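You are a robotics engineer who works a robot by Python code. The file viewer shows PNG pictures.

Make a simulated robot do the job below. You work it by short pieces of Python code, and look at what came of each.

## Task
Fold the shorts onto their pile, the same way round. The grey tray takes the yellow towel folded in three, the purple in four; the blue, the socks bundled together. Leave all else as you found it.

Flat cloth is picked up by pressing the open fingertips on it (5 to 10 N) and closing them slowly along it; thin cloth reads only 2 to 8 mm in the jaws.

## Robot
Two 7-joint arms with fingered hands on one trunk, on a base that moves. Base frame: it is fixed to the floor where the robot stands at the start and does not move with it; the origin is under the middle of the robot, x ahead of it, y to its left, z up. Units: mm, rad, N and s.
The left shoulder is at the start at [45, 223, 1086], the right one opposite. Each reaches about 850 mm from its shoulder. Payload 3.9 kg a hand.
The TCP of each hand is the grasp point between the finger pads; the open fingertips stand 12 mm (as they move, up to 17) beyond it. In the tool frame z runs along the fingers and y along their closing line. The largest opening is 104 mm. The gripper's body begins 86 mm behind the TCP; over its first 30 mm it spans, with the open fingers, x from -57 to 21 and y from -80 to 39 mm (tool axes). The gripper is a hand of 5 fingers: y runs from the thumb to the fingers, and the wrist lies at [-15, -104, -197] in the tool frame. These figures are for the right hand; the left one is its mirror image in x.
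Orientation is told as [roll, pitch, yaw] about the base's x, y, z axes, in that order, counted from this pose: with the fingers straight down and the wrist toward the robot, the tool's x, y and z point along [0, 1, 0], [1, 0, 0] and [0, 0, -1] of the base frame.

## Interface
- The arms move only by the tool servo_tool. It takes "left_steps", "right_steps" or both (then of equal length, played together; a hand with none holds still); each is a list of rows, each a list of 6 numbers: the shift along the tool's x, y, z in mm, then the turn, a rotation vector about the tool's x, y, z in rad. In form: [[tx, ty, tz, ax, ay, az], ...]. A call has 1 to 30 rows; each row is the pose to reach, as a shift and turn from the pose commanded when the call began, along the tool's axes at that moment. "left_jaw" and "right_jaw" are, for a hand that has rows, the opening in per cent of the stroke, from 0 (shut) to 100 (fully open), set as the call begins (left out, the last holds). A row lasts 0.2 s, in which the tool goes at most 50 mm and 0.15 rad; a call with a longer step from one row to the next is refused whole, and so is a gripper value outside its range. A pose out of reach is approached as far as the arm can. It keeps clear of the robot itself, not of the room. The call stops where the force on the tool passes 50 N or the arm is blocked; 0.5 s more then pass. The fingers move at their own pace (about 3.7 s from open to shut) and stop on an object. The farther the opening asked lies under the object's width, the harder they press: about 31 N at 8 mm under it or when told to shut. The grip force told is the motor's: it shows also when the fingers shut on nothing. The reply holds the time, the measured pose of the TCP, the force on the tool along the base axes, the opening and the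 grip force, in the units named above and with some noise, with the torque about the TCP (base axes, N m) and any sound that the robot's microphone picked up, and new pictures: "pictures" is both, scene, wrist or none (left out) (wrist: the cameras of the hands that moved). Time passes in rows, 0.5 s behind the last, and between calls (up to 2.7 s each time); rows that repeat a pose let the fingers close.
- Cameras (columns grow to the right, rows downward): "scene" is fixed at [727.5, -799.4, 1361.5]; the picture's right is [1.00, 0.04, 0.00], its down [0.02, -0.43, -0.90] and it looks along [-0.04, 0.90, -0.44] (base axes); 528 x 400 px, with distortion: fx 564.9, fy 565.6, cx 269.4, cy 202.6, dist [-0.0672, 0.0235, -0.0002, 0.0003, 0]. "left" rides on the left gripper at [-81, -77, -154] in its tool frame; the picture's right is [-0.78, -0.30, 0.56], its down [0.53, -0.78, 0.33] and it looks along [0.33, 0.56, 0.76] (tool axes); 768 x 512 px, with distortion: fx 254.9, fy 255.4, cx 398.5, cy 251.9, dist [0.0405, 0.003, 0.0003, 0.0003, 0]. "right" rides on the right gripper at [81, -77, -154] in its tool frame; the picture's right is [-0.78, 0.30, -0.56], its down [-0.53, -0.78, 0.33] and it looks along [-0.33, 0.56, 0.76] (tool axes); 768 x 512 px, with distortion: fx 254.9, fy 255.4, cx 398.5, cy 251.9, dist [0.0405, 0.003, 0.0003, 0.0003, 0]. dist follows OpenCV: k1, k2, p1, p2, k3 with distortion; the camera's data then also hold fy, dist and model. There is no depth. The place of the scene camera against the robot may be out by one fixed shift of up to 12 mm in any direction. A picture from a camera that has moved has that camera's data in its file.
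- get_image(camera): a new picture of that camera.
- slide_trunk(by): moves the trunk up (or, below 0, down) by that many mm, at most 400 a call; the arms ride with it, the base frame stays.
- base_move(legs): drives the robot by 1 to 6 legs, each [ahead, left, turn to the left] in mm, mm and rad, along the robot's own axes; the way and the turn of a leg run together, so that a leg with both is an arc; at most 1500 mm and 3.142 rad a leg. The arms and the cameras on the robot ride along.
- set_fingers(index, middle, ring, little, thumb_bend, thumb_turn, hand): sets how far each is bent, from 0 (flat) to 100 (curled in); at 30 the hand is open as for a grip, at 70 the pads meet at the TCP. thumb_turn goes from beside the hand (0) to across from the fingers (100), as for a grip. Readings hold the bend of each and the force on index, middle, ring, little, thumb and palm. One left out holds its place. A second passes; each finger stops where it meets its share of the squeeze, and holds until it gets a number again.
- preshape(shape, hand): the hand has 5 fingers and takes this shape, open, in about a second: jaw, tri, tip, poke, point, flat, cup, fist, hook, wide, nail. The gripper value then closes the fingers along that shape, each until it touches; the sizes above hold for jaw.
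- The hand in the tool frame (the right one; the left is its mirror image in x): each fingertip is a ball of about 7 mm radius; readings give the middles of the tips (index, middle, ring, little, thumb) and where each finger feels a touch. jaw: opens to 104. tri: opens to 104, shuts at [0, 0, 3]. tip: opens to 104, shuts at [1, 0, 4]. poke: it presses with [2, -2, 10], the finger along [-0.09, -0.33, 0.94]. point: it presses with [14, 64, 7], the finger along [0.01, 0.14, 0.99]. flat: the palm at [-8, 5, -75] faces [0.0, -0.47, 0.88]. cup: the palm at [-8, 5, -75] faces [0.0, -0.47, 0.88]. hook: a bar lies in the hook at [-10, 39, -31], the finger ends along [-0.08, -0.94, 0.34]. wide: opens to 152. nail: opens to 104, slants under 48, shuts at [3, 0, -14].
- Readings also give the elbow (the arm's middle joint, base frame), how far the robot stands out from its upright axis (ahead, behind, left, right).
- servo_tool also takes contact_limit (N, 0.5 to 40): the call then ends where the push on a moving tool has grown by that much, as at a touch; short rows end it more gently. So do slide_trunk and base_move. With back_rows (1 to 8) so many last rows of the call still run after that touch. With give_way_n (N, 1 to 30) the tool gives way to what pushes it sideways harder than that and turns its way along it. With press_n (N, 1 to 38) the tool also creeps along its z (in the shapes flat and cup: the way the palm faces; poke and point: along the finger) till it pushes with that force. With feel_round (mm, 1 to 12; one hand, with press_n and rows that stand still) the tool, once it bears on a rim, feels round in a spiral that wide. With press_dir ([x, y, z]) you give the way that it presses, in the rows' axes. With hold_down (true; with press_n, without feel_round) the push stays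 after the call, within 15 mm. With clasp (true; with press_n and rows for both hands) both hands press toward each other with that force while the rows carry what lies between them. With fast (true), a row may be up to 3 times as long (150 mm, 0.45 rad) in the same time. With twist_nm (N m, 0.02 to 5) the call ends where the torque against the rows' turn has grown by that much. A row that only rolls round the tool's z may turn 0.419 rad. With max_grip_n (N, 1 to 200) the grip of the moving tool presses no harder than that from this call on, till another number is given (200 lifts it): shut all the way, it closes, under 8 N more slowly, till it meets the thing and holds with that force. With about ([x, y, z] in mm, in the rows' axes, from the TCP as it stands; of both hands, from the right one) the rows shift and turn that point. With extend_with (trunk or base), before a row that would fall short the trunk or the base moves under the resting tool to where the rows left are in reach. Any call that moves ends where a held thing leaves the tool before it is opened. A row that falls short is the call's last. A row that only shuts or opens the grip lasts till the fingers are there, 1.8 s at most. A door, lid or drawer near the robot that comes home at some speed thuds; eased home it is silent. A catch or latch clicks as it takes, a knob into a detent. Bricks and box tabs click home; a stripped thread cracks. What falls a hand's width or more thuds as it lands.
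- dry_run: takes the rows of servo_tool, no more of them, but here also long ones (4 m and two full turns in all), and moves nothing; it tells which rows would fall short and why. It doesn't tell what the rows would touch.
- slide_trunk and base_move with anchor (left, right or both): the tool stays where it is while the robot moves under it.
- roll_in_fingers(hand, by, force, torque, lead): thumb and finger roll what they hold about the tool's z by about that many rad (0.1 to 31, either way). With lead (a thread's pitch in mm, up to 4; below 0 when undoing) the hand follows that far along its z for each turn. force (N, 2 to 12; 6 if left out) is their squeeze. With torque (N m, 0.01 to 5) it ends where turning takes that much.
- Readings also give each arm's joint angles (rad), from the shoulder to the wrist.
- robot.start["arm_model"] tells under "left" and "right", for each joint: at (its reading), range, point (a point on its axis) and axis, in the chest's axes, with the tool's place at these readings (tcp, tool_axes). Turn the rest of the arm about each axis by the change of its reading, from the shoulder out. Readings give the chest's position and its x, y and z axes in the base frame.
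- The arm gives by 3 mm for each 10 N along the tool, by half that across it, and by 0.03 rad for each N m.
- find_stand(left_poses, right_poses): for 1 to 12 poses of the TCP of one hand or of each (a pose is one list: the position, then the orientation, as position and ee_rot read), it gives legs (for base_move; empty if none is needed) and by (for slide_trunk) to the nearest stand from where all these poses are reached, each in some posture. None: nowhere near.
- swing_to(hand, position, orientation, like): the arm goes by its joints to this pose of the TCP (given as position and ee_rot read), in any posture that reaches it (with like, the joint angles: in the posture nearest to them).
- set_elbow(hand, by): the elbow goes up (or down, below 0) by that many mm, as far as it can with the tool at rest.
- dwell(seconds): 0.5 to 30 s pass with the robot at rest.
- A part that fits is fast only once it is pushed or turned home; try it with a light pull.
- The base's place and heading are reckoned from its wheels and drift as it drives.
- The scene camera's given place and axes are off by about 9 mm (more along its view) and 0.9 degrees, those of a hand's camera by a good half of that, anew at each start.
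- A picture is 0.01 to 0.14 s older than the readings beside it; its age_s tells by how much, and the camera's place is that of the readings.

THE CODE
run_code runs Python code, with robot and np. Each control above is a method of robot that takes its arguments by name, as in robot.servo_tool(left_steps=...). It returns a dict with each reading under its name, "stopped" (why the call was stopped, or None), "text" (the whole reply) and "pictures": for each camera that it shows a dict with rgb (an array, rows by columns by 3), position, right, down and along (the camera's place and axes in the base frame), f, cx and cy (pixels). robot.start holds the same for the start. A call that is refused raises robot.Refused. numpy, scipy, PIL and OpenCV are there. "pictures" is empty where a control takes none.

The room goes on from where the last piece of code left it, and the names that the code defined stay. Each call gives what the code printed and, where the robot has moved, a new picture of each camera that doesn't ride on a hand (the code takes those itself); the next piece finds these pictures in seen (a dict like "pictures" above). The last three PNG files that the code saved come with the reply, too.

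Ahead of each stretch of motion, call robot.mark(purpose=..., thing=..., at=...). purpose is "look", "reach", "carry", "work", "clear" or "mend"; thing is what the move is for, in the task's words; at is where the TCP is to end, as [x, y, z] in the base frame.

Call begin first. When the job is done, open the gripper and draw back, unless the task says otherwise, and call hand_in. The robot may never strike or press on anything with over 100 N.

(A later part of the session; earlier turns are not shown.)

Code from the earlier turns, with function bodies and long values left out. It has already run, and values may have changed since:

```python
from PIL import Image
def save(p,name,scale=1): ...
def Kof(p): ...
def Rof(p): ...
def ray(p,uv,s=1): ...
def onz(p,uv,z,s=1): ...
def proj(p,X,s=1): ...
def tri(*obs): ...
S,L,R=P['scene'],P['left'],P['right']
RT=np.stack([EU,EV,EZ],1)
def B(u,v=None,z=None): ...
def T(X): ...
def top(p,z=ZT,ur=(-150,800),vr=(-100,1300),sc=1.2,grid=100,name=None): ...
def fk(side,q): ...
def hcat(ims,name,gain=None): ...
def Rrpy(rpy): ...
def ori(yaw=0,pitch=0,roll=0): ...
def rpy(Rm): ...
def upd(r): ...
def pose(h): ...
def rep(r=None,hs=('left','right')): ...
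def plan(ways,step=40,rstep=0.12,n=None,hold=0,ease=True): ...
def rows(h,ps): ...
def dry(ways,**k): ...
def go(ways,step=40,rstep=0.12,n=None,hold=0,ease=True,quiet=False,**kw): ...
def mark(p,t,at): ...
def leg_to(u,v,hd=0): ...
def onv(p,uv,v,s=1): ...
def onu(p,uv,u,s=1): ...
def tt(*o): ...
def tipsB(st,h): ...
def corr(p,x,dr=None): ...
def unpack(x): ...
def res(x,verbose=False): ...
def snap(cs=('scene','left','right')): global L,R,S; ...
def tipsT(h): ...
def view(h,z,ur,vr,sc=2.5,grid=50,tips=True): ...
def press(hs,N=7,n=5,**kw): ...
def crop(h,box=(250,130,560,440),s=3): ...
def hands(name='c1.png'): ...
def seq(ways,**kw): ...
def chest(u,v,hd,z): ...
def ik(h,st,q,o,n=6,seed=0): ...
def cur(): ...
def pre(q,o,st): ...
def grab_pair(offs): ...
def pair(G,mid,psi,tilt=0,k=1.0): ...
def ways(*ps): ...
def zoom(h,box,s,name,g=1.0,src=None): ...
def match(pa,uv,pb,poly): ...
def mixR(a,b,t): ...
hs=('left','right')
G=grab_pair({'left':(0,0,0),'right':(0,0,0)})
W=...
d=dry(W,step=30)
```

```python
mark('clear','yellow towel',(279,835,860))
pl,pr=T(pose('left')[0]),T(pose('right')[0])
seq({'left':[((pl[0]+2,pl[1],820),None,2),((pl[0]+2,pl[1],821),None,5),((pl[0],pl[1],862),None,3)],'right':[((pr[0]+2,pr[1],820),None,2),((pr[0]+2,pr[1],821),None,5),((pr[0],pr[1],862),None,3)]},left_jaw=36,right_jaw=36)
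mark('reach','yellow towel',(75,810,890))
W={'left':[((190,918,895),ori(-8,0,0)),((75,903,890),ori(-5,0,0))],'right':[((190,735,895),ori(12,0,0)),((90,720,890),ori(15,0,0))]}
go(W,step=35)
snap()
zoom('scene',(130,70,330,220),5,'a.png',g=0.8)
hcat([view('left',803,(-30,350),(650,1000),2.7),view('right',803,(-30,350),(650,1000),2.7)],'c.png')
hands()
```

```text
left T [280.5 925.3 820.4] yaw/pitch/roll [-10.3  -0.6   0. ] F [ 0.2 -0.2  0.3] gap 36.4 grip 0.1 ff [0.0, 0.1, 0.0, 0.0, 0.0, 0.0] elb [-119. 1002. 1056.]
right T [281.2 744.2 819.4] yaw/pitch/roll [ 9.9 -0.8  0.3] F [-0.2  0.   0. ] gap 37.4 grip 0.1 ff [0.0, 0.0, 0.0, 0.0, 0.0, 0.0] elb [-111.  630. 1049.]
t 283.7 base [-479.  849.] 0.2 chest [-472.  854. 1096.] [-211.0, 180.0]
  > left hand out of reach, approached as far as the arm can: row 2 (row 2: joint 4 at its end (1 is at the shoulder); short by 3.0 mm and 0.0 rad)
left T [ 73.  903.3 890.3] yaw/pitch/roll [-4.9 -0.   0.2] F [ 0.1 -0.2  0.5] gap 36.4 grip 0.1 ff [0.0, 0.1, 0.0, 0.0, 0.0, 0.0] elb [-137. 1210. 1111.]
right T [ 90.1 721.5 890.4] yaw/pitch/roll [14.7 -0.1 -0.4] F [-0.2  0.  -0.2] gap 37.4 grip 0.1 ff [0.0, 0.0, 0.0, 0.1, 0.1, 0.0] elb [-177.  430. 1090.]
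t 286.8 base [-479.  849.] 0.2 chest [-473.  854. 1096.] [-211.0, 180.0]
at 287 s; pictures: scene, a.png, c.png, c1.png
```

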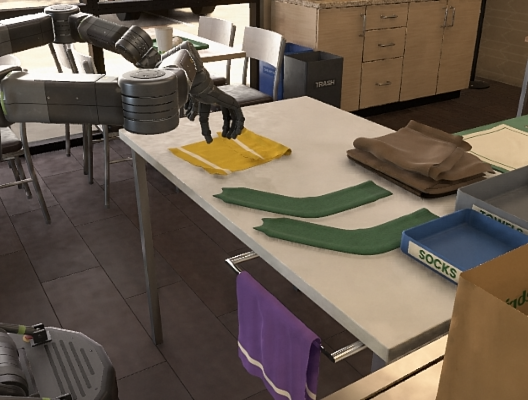

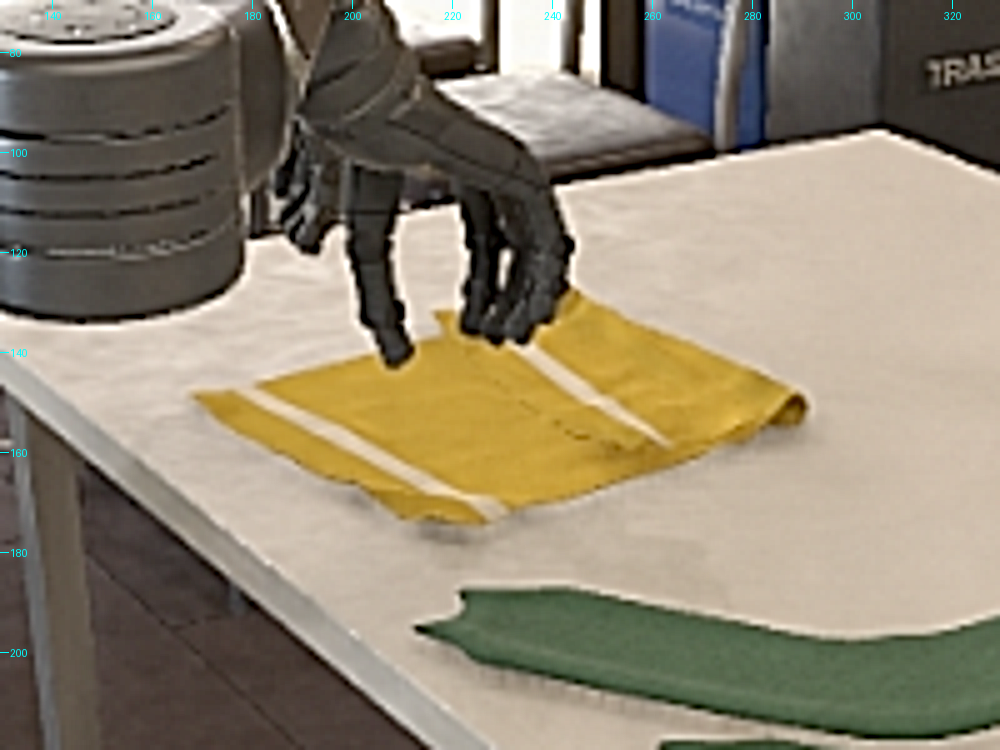

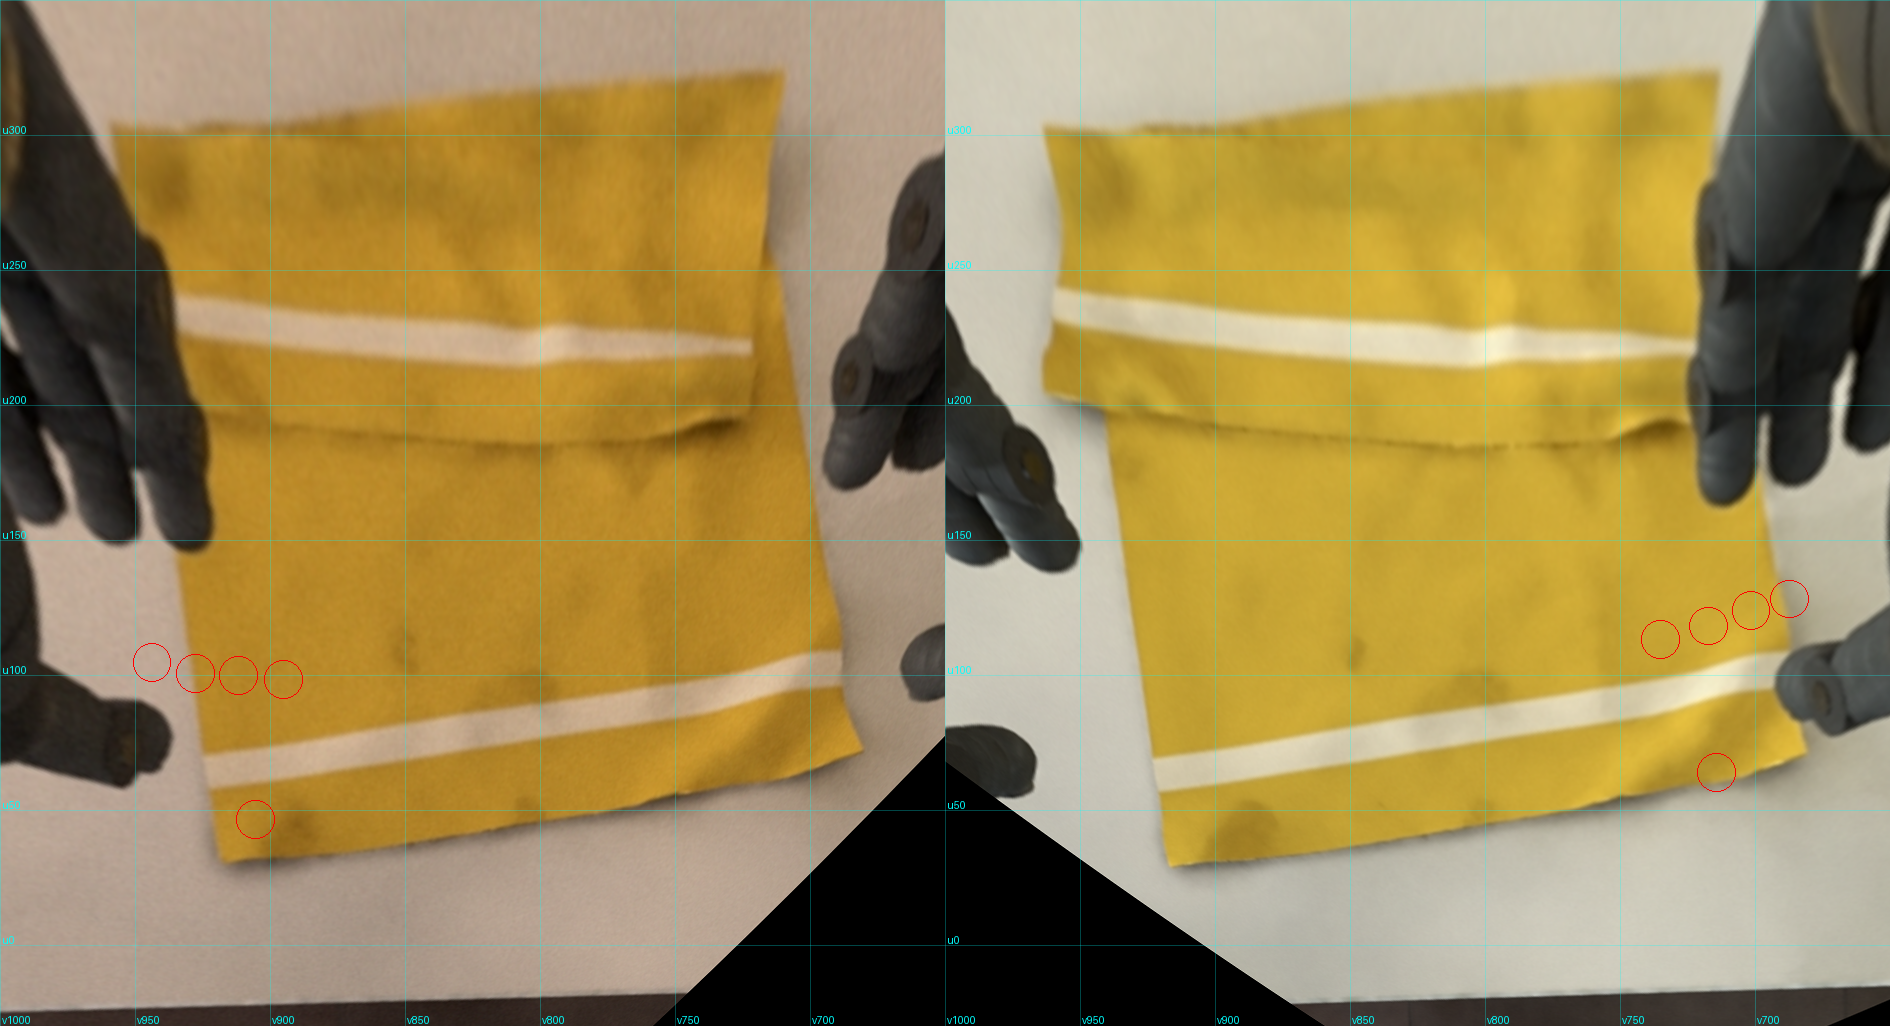

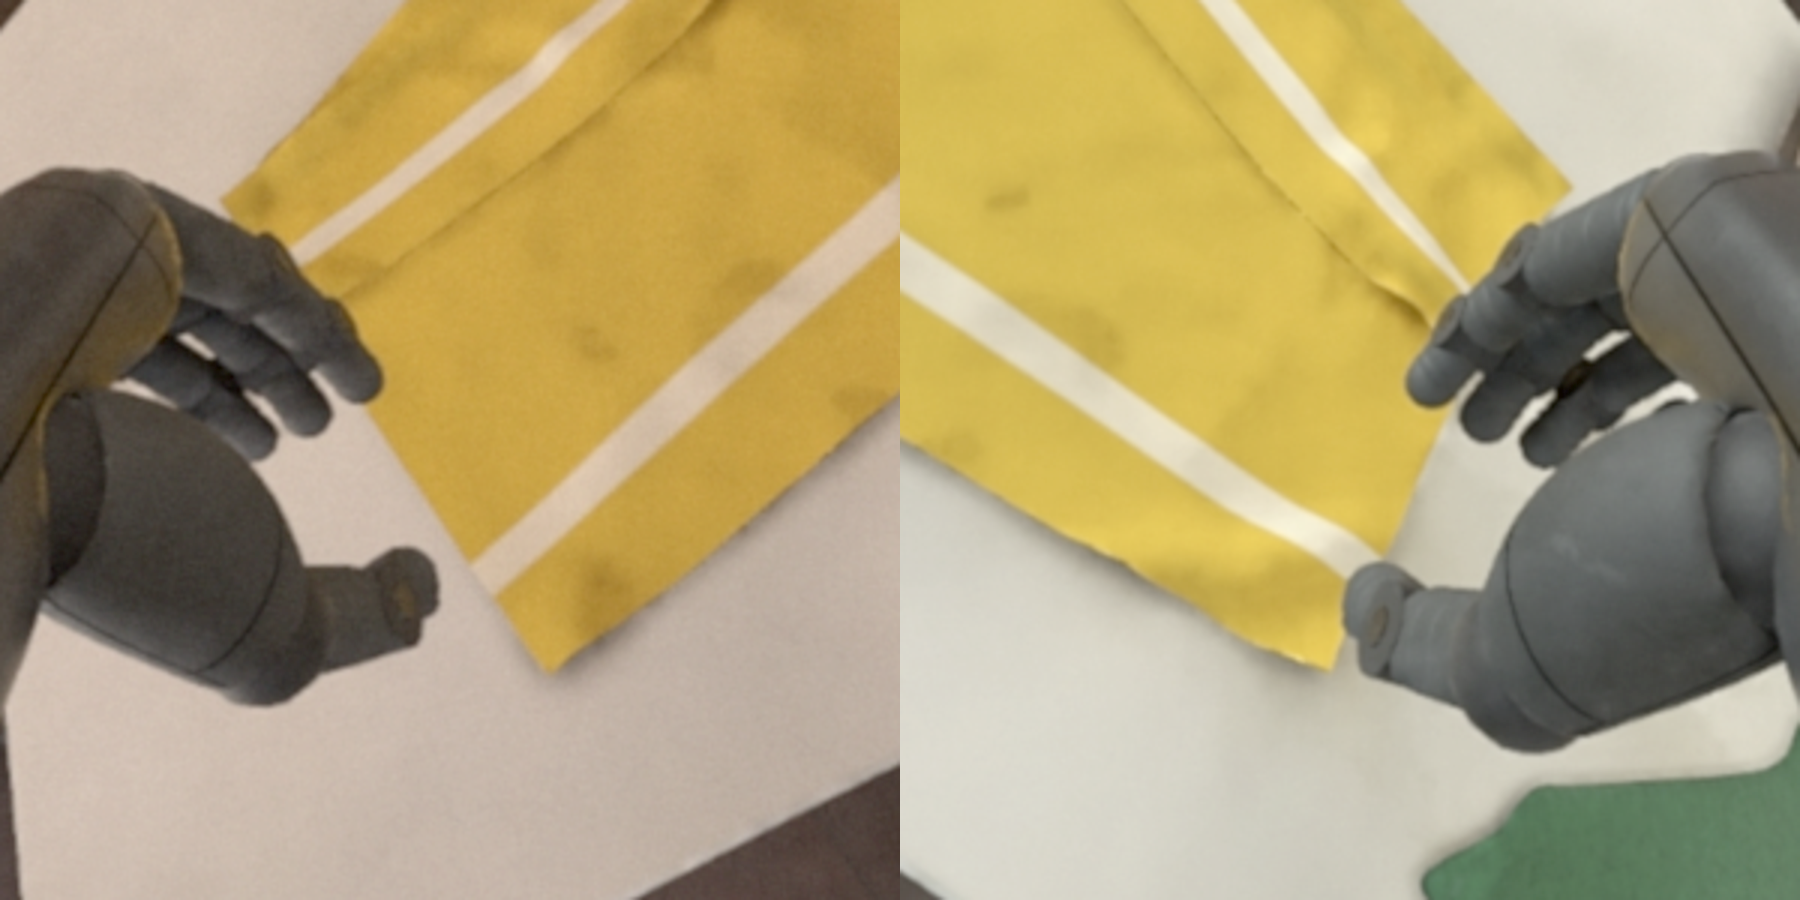

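```python
mark('mend','yellow towel',(64,803,814))
go({'left':[((48,895,850),ori(-1,-1,0)),((48,895,821),ori(-1,-1,0))],'right':[((80,711,850),ori(19,-1,0)),((80,711,821),ori(19,-1,0))]},step=22,quiet=True,left_jaw=33,right_jaw=33)
press(hs,6,6)
press(hs,6,9,left_jaw=0,right_jaw=0,max_grip_n=12)
snap();hands()
zoom('scene',(150,110,310,200),7,'a.png',g=0.8)
```

```text
left T [ 48.5 894.2 812.5] yaw/pitch/roll [-1.1 -0.4 -0.1] F [0.3 0.5 6.8] gap 35.3 grip 0.0 ff [0.0, 0.0, 0.0, 0.0, 0.0, 0.0] elb [-132. 1199. 1071.]
right T [ 80.6 711.6 812.7] yaw/pitch/roll [19.3 -0.2  0.2] F [-0.2 -1.   6.7] gap 32.4 grip 0.0 ff [0.3, 0.1, 0.0, 0.0, 0.0, 0.0] elb [-188.  420. 1054.]
t 290.3 base [-479.  849.] 0.2 chest [-475.  854. 1094.] [-211.0, 180.0]
  > right_touch: [[10.2, 24.1, 12.5], -, -, -, -]
left T [ 48.3 893.3 813.1] yaw/pitch/roll [-0.9 -0.8  0. ] F [ 0.7 -1.8  5.4] gap 0.0 grip 12.2 ff [0.1, 0.0, 0.0, 0.0, 0.0, 0.1] elb [-131. 1198. 1071.]
right T [ 80.7 712.5 813.2] yaw/pitch/roll [19.4 -0.4  0.3] F [-0.1  1.3  6.2] gap 0.0 grip 11.7 ff [0.0, 0.0, 0.0, 0.0, 0.0, 0.0] elb [-187.  420. 1054.]
t 294.2 base [-479.  849.] 0.2 chest [-474.  854. 1094.] [-211.0, 180.0]
at 294 s; pictures: scene, c1.png, a.png
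```

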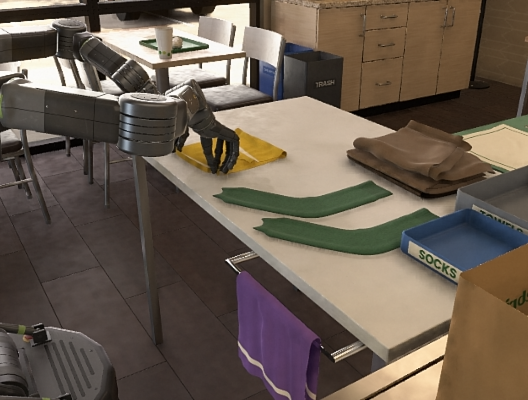

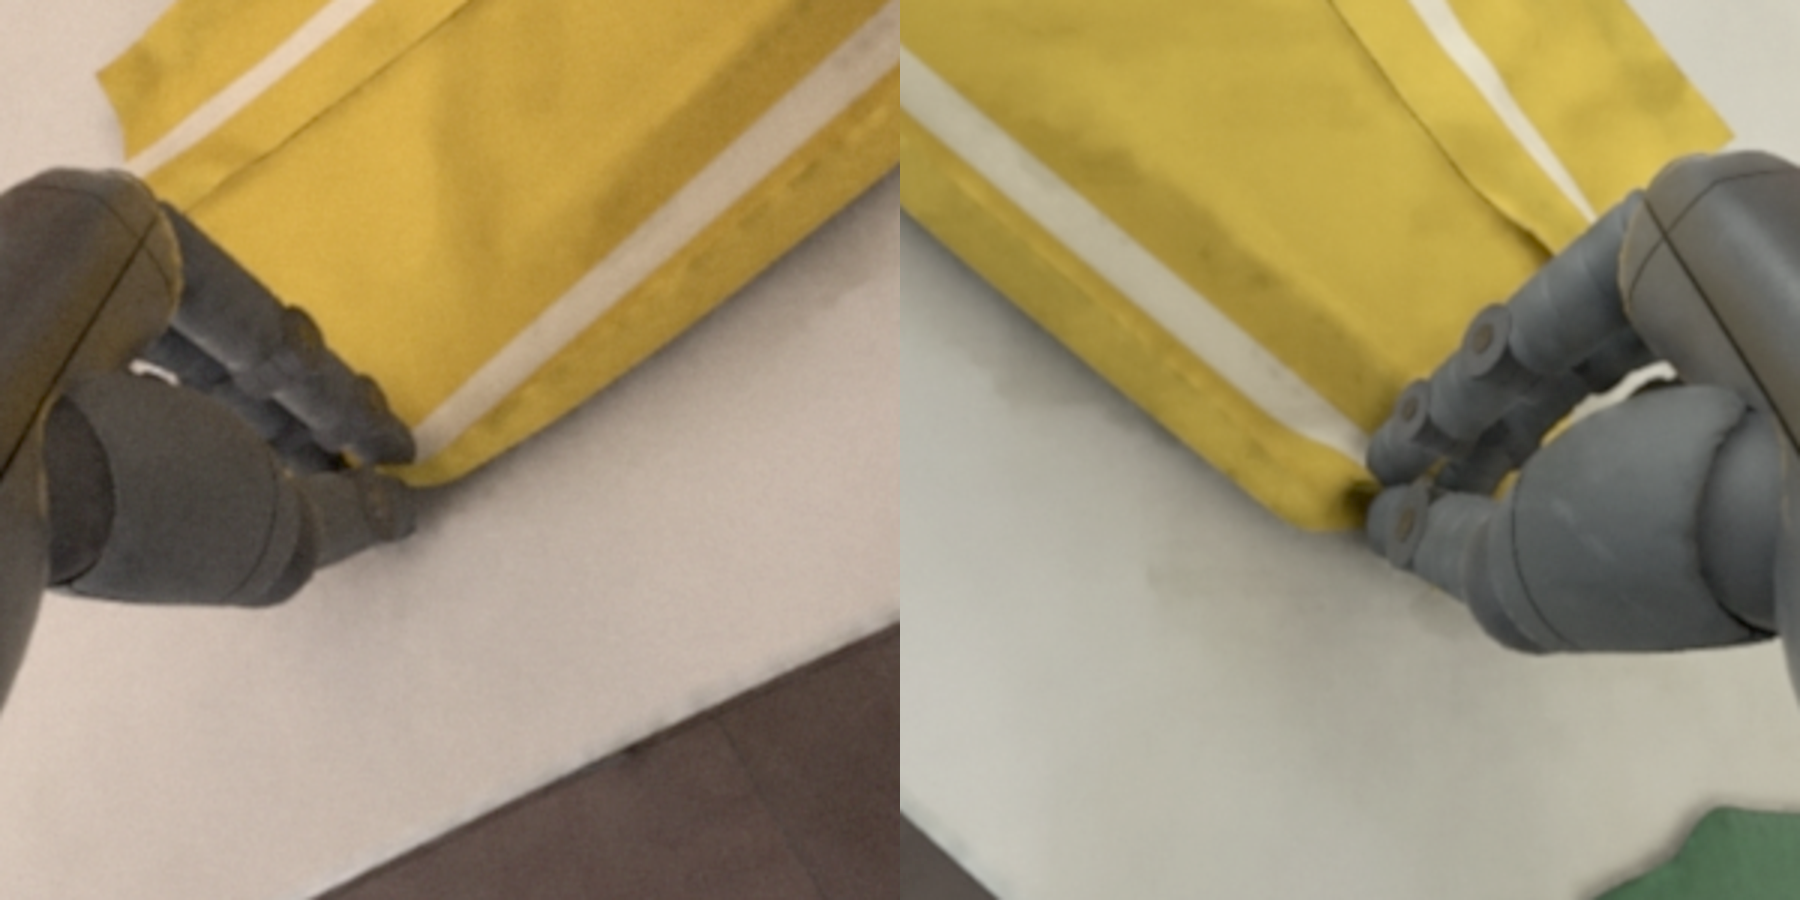

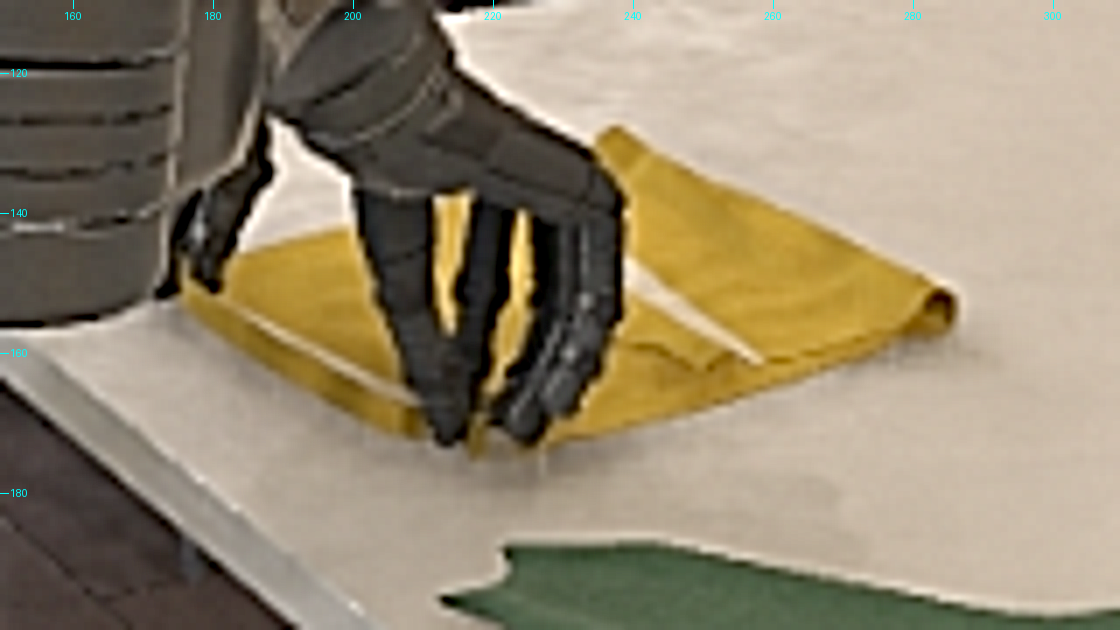

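```python
G=grab_pair({'left':(0,0,0),'right':(0,0,0)})
mark('mend','yellow towel',(-45,830,1185))
W=ways(pair(G,(72,804,860),0),pair(G,(85,812,980),-4,5),pair(G,(45,824,1100),-8,14),pair(G,(-45,830,1185),-10,20))
d=dry(W,step=30)
if 'every row' in d['text']:
    go(W,step=26,hold=3)
    snap();hands()
    zoom('scene',(60,0,300,220),5,'a.png',g=0.8)
    hcat([Image.fromarray(L['rgb']),Image.fromarray(R['rgb'])],'b.png')
```

```text
pinches {'left': array([ 48.325, 893.278, 813.1  ]), 'right': array([ 80.661, 712.512, 813.2  ])} mid [ 64.493 802.895 813.15 ]
17 rows: every row is in reach
left T [ -44.4  923.7 1182. ] yaw/pitch/roll [-11.7  18.3   3.9] F [ 0.9 -0.6  0.3] gap 0.0 grip 12.0 ff [0.1, 0.0, 0.0, 0.1, 0.0, 0.0] elb [-207. 1249. 1252.]
right T [ -43.   738.1 1181.3] yaw/pitch/roll [10.  18.8 -3.2] F [-0.   0.3 -0.3] gap 0.0 grip 11.9 ff [0.1, 0.1, 0.0, 0.1, 0.0, 0.0] elb [-223.  423. 1229.]
t 298.7 base [-479.  849.] 0.2 chest [-474.  854. 1096.] [-211.0, 180.0]
at 300 s; pictures: scene, c1.png, a.png, b.png
```

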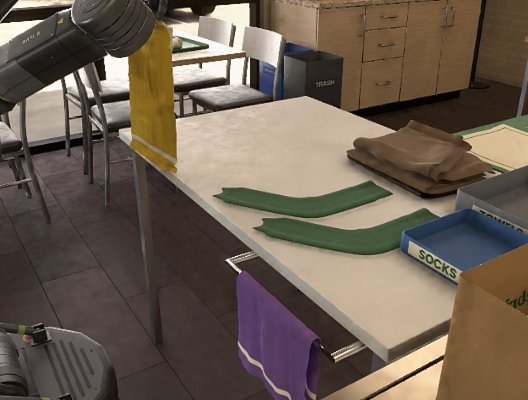

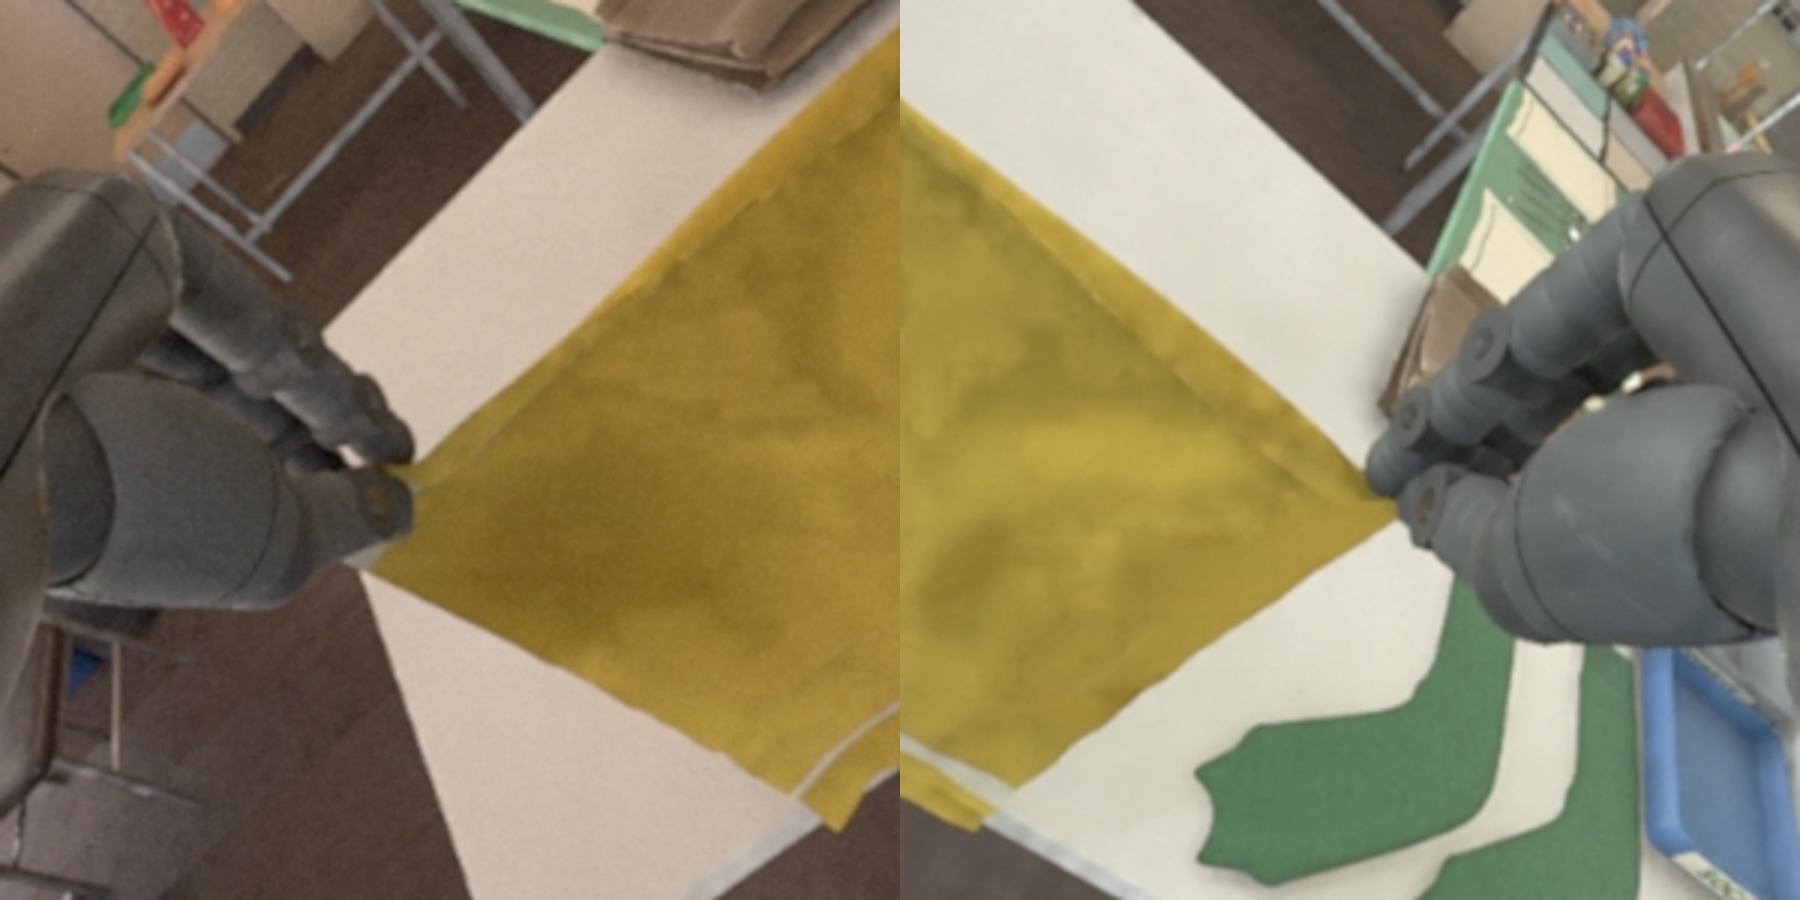

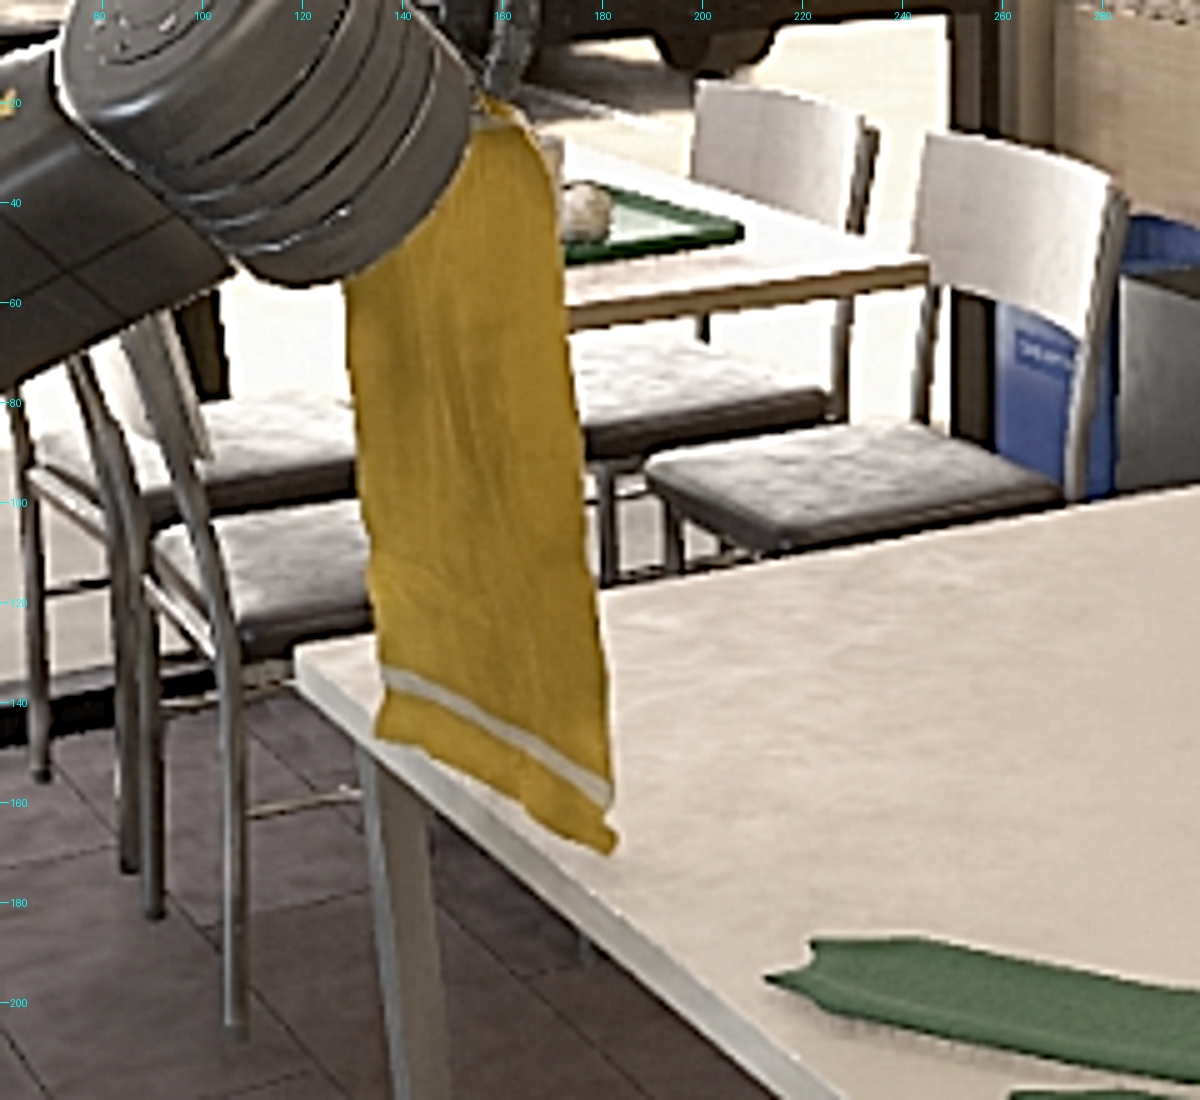

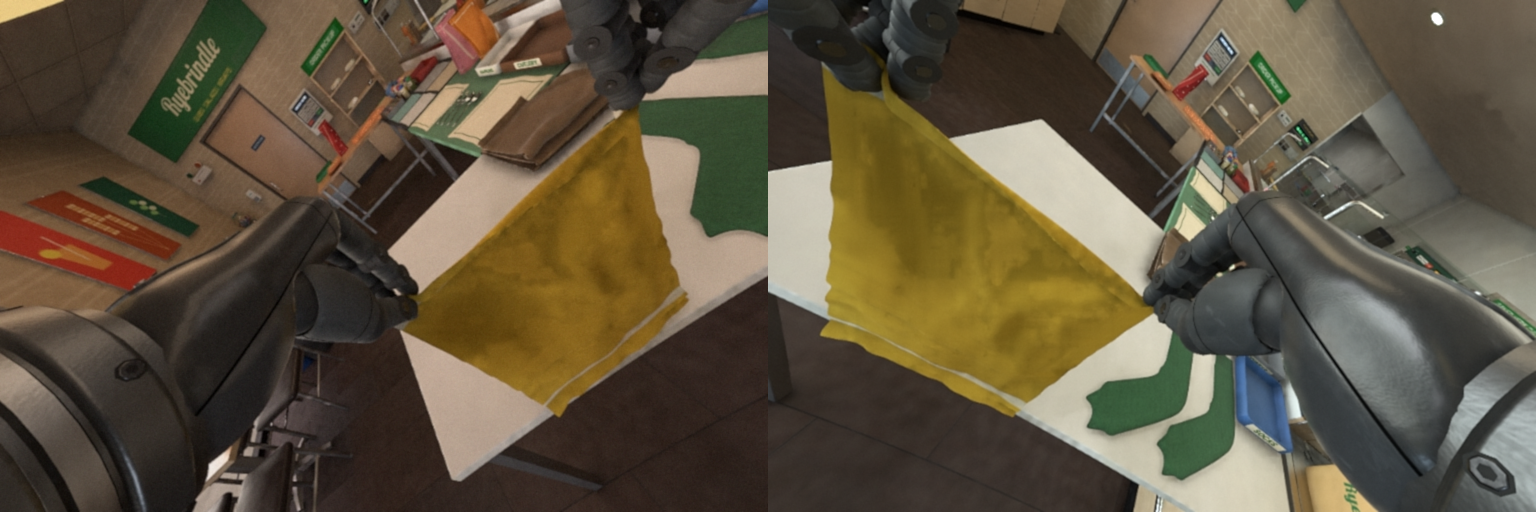

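```python
snap()
a=zoom('right',(330,240,470,380),6,None,g=0.6);b=zoom('left',(560,20,700,160),6,None,g=0.6)
hcat([a,b],'a.png')
zoom('scene',(130,0,200,60),14,'b.png',g=0.7)
for h in hs: print(h,(RT@(tipsT(h)-T(pose(h)[0])).T).T@pose(h)[1])
print(tt((L,(559,416),1),(R,(53,335),1)),tt((L,(689,298),1),(R,(247,416),1)))
print(onv(S,(182,170),720),onv(S,(134.5,147),950))
```

```text
left [[ -7.    4.9   4.8]
 [ 11.1   2.7   3.7]
 [ 27.    0.2   0.8]
 [ 43.7   2.4 -11.9]
 [ -1.4  -7.4   3.6]]
right [[  7.9   1.    4. ]
 [-12.2   3.8   3.9]
 [-27.4  -0.5  -0.3]
 [-43.    2.2 -12.5]
 [ -2.1  -1.1   0.8]]
(array([-48.2, 943.9, 827.2]), [4.1, 4.1]) (array([-33.6, 723.9, 863. ]), [10.3, 10.3])
[ -3.274 720.    819.985] [-40.346 950.    812.023]
at 303 s; pictures: a.png, b.png
```

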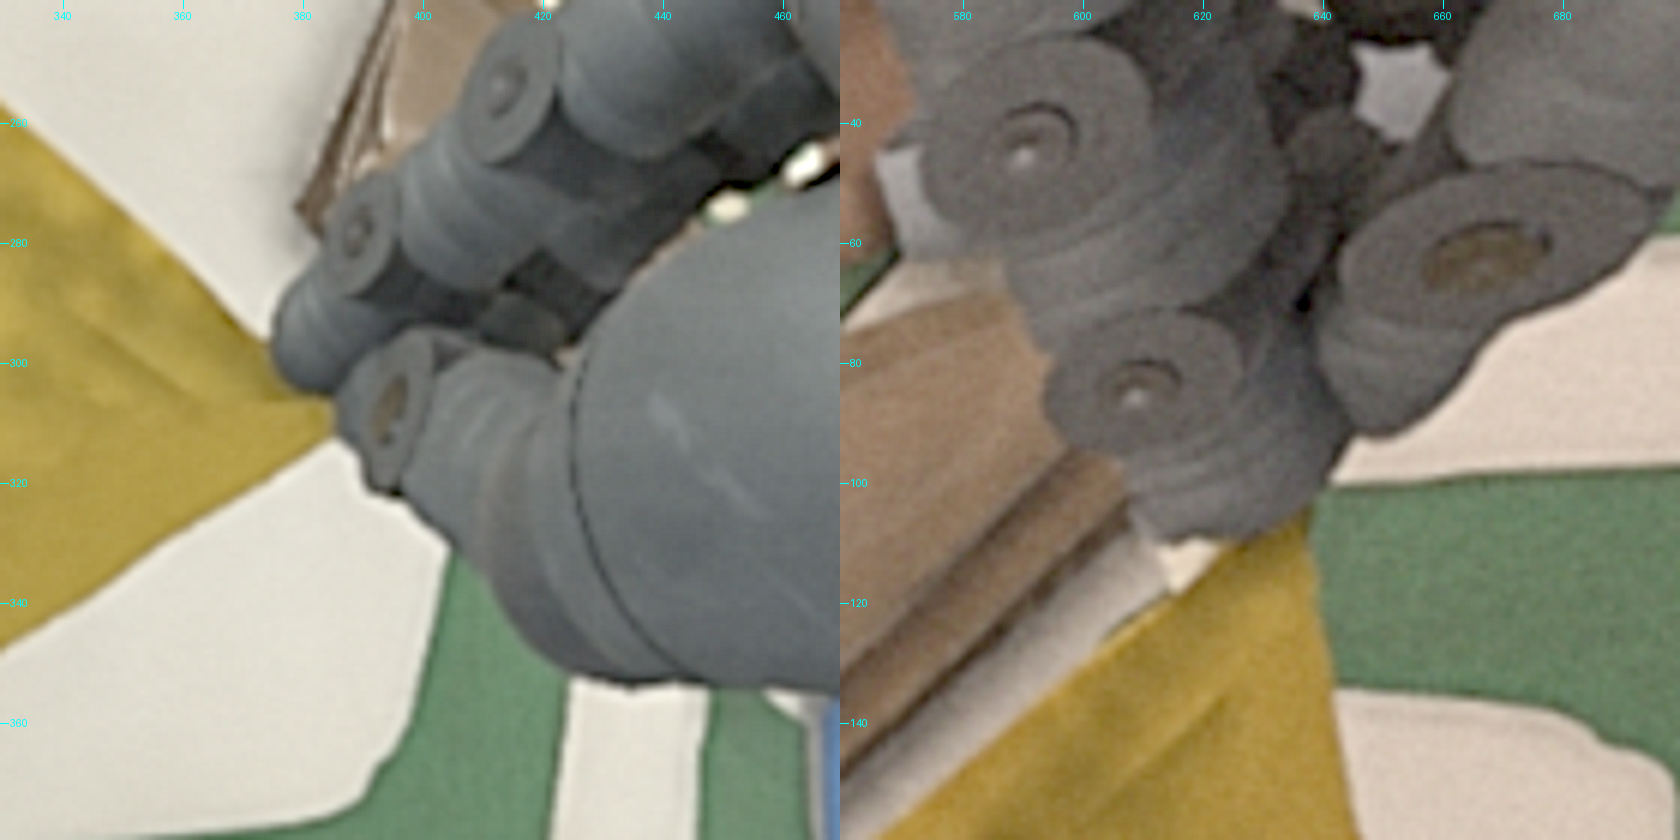

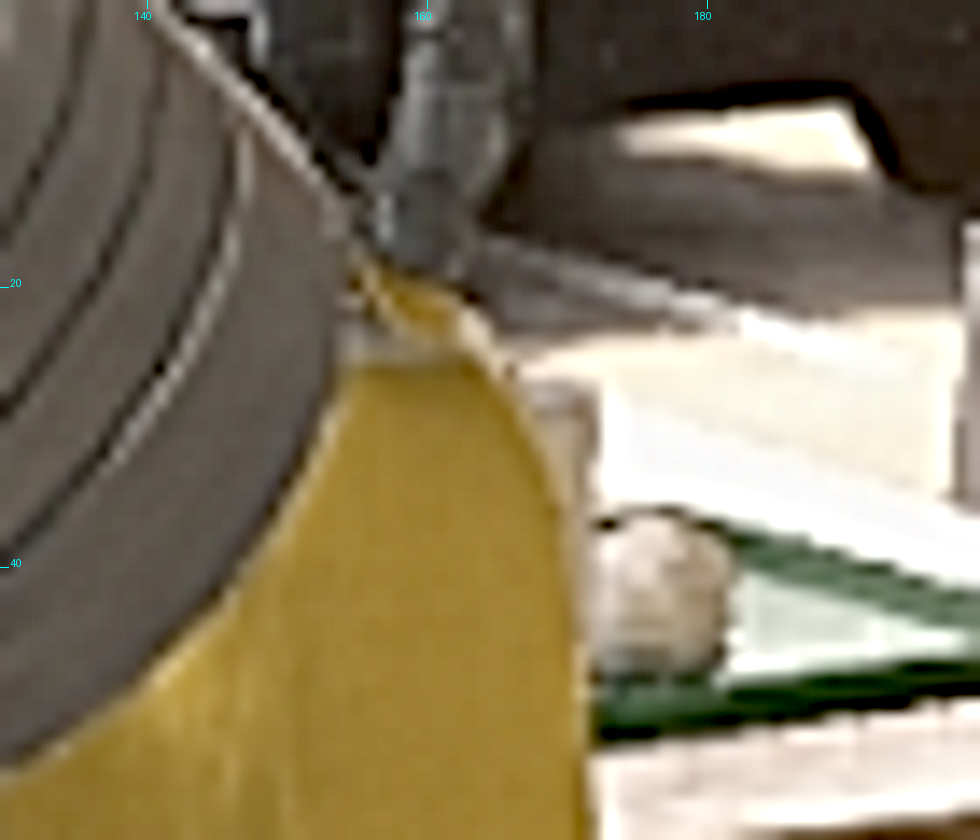

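```python
mark('mend','yellow towel',(305,830,905))
W=ways(pair(G,(-66,830,1160),-10,18),pair(G,(-62,830,1090),-10,14),pair(G,(15,830,1000),-10,10),pair(G,(150,830,925),-10,10),pair(G,(305,830,900),-10,16))
d=dry(W,step=30)
if 'every row' in d['text']:
    go(W,step=26)
    snap();hands()
    zoom('scene',(130,70,330,220),5,'a.png',g=0.8)
    hcat([view('left',802,(-50,400),(660,1000),1.7),view('right',802,(-50,400),(660,1000),1.7),view('scene',802,(-50,400),(660,1000),1.7)],'c.png')
```

```text
20 rows: every row is in reach
left T [307.  922.3 900.7] yaw/pitch/roll [-11.1  14.9   3. ] F [ 0.5 -0.5  0.2] gap 0.0 grip 12.2 ff [0.1, 0.0, 0.0, 0.0, 0.1, 0.0] elb [-109. 1104. 1082.]
right T [306.1 738.  900.5] yaw/pitch/roll [ 9.7 15.3 -2.2] F [-0.2  0.  -0.3] gap 0.0 grip 12.1 ff [0.0, 0.1, 0.0, 0.1, 0.0, 0.0] elb [-115.  563. 1077.]
t 308.1 base [-479.  849.] 0.2 chest [-472.  854. 1095.] [-211.0, 180.0]
at 308 s; pictures: scene, c1.png, a.png, c.png
```

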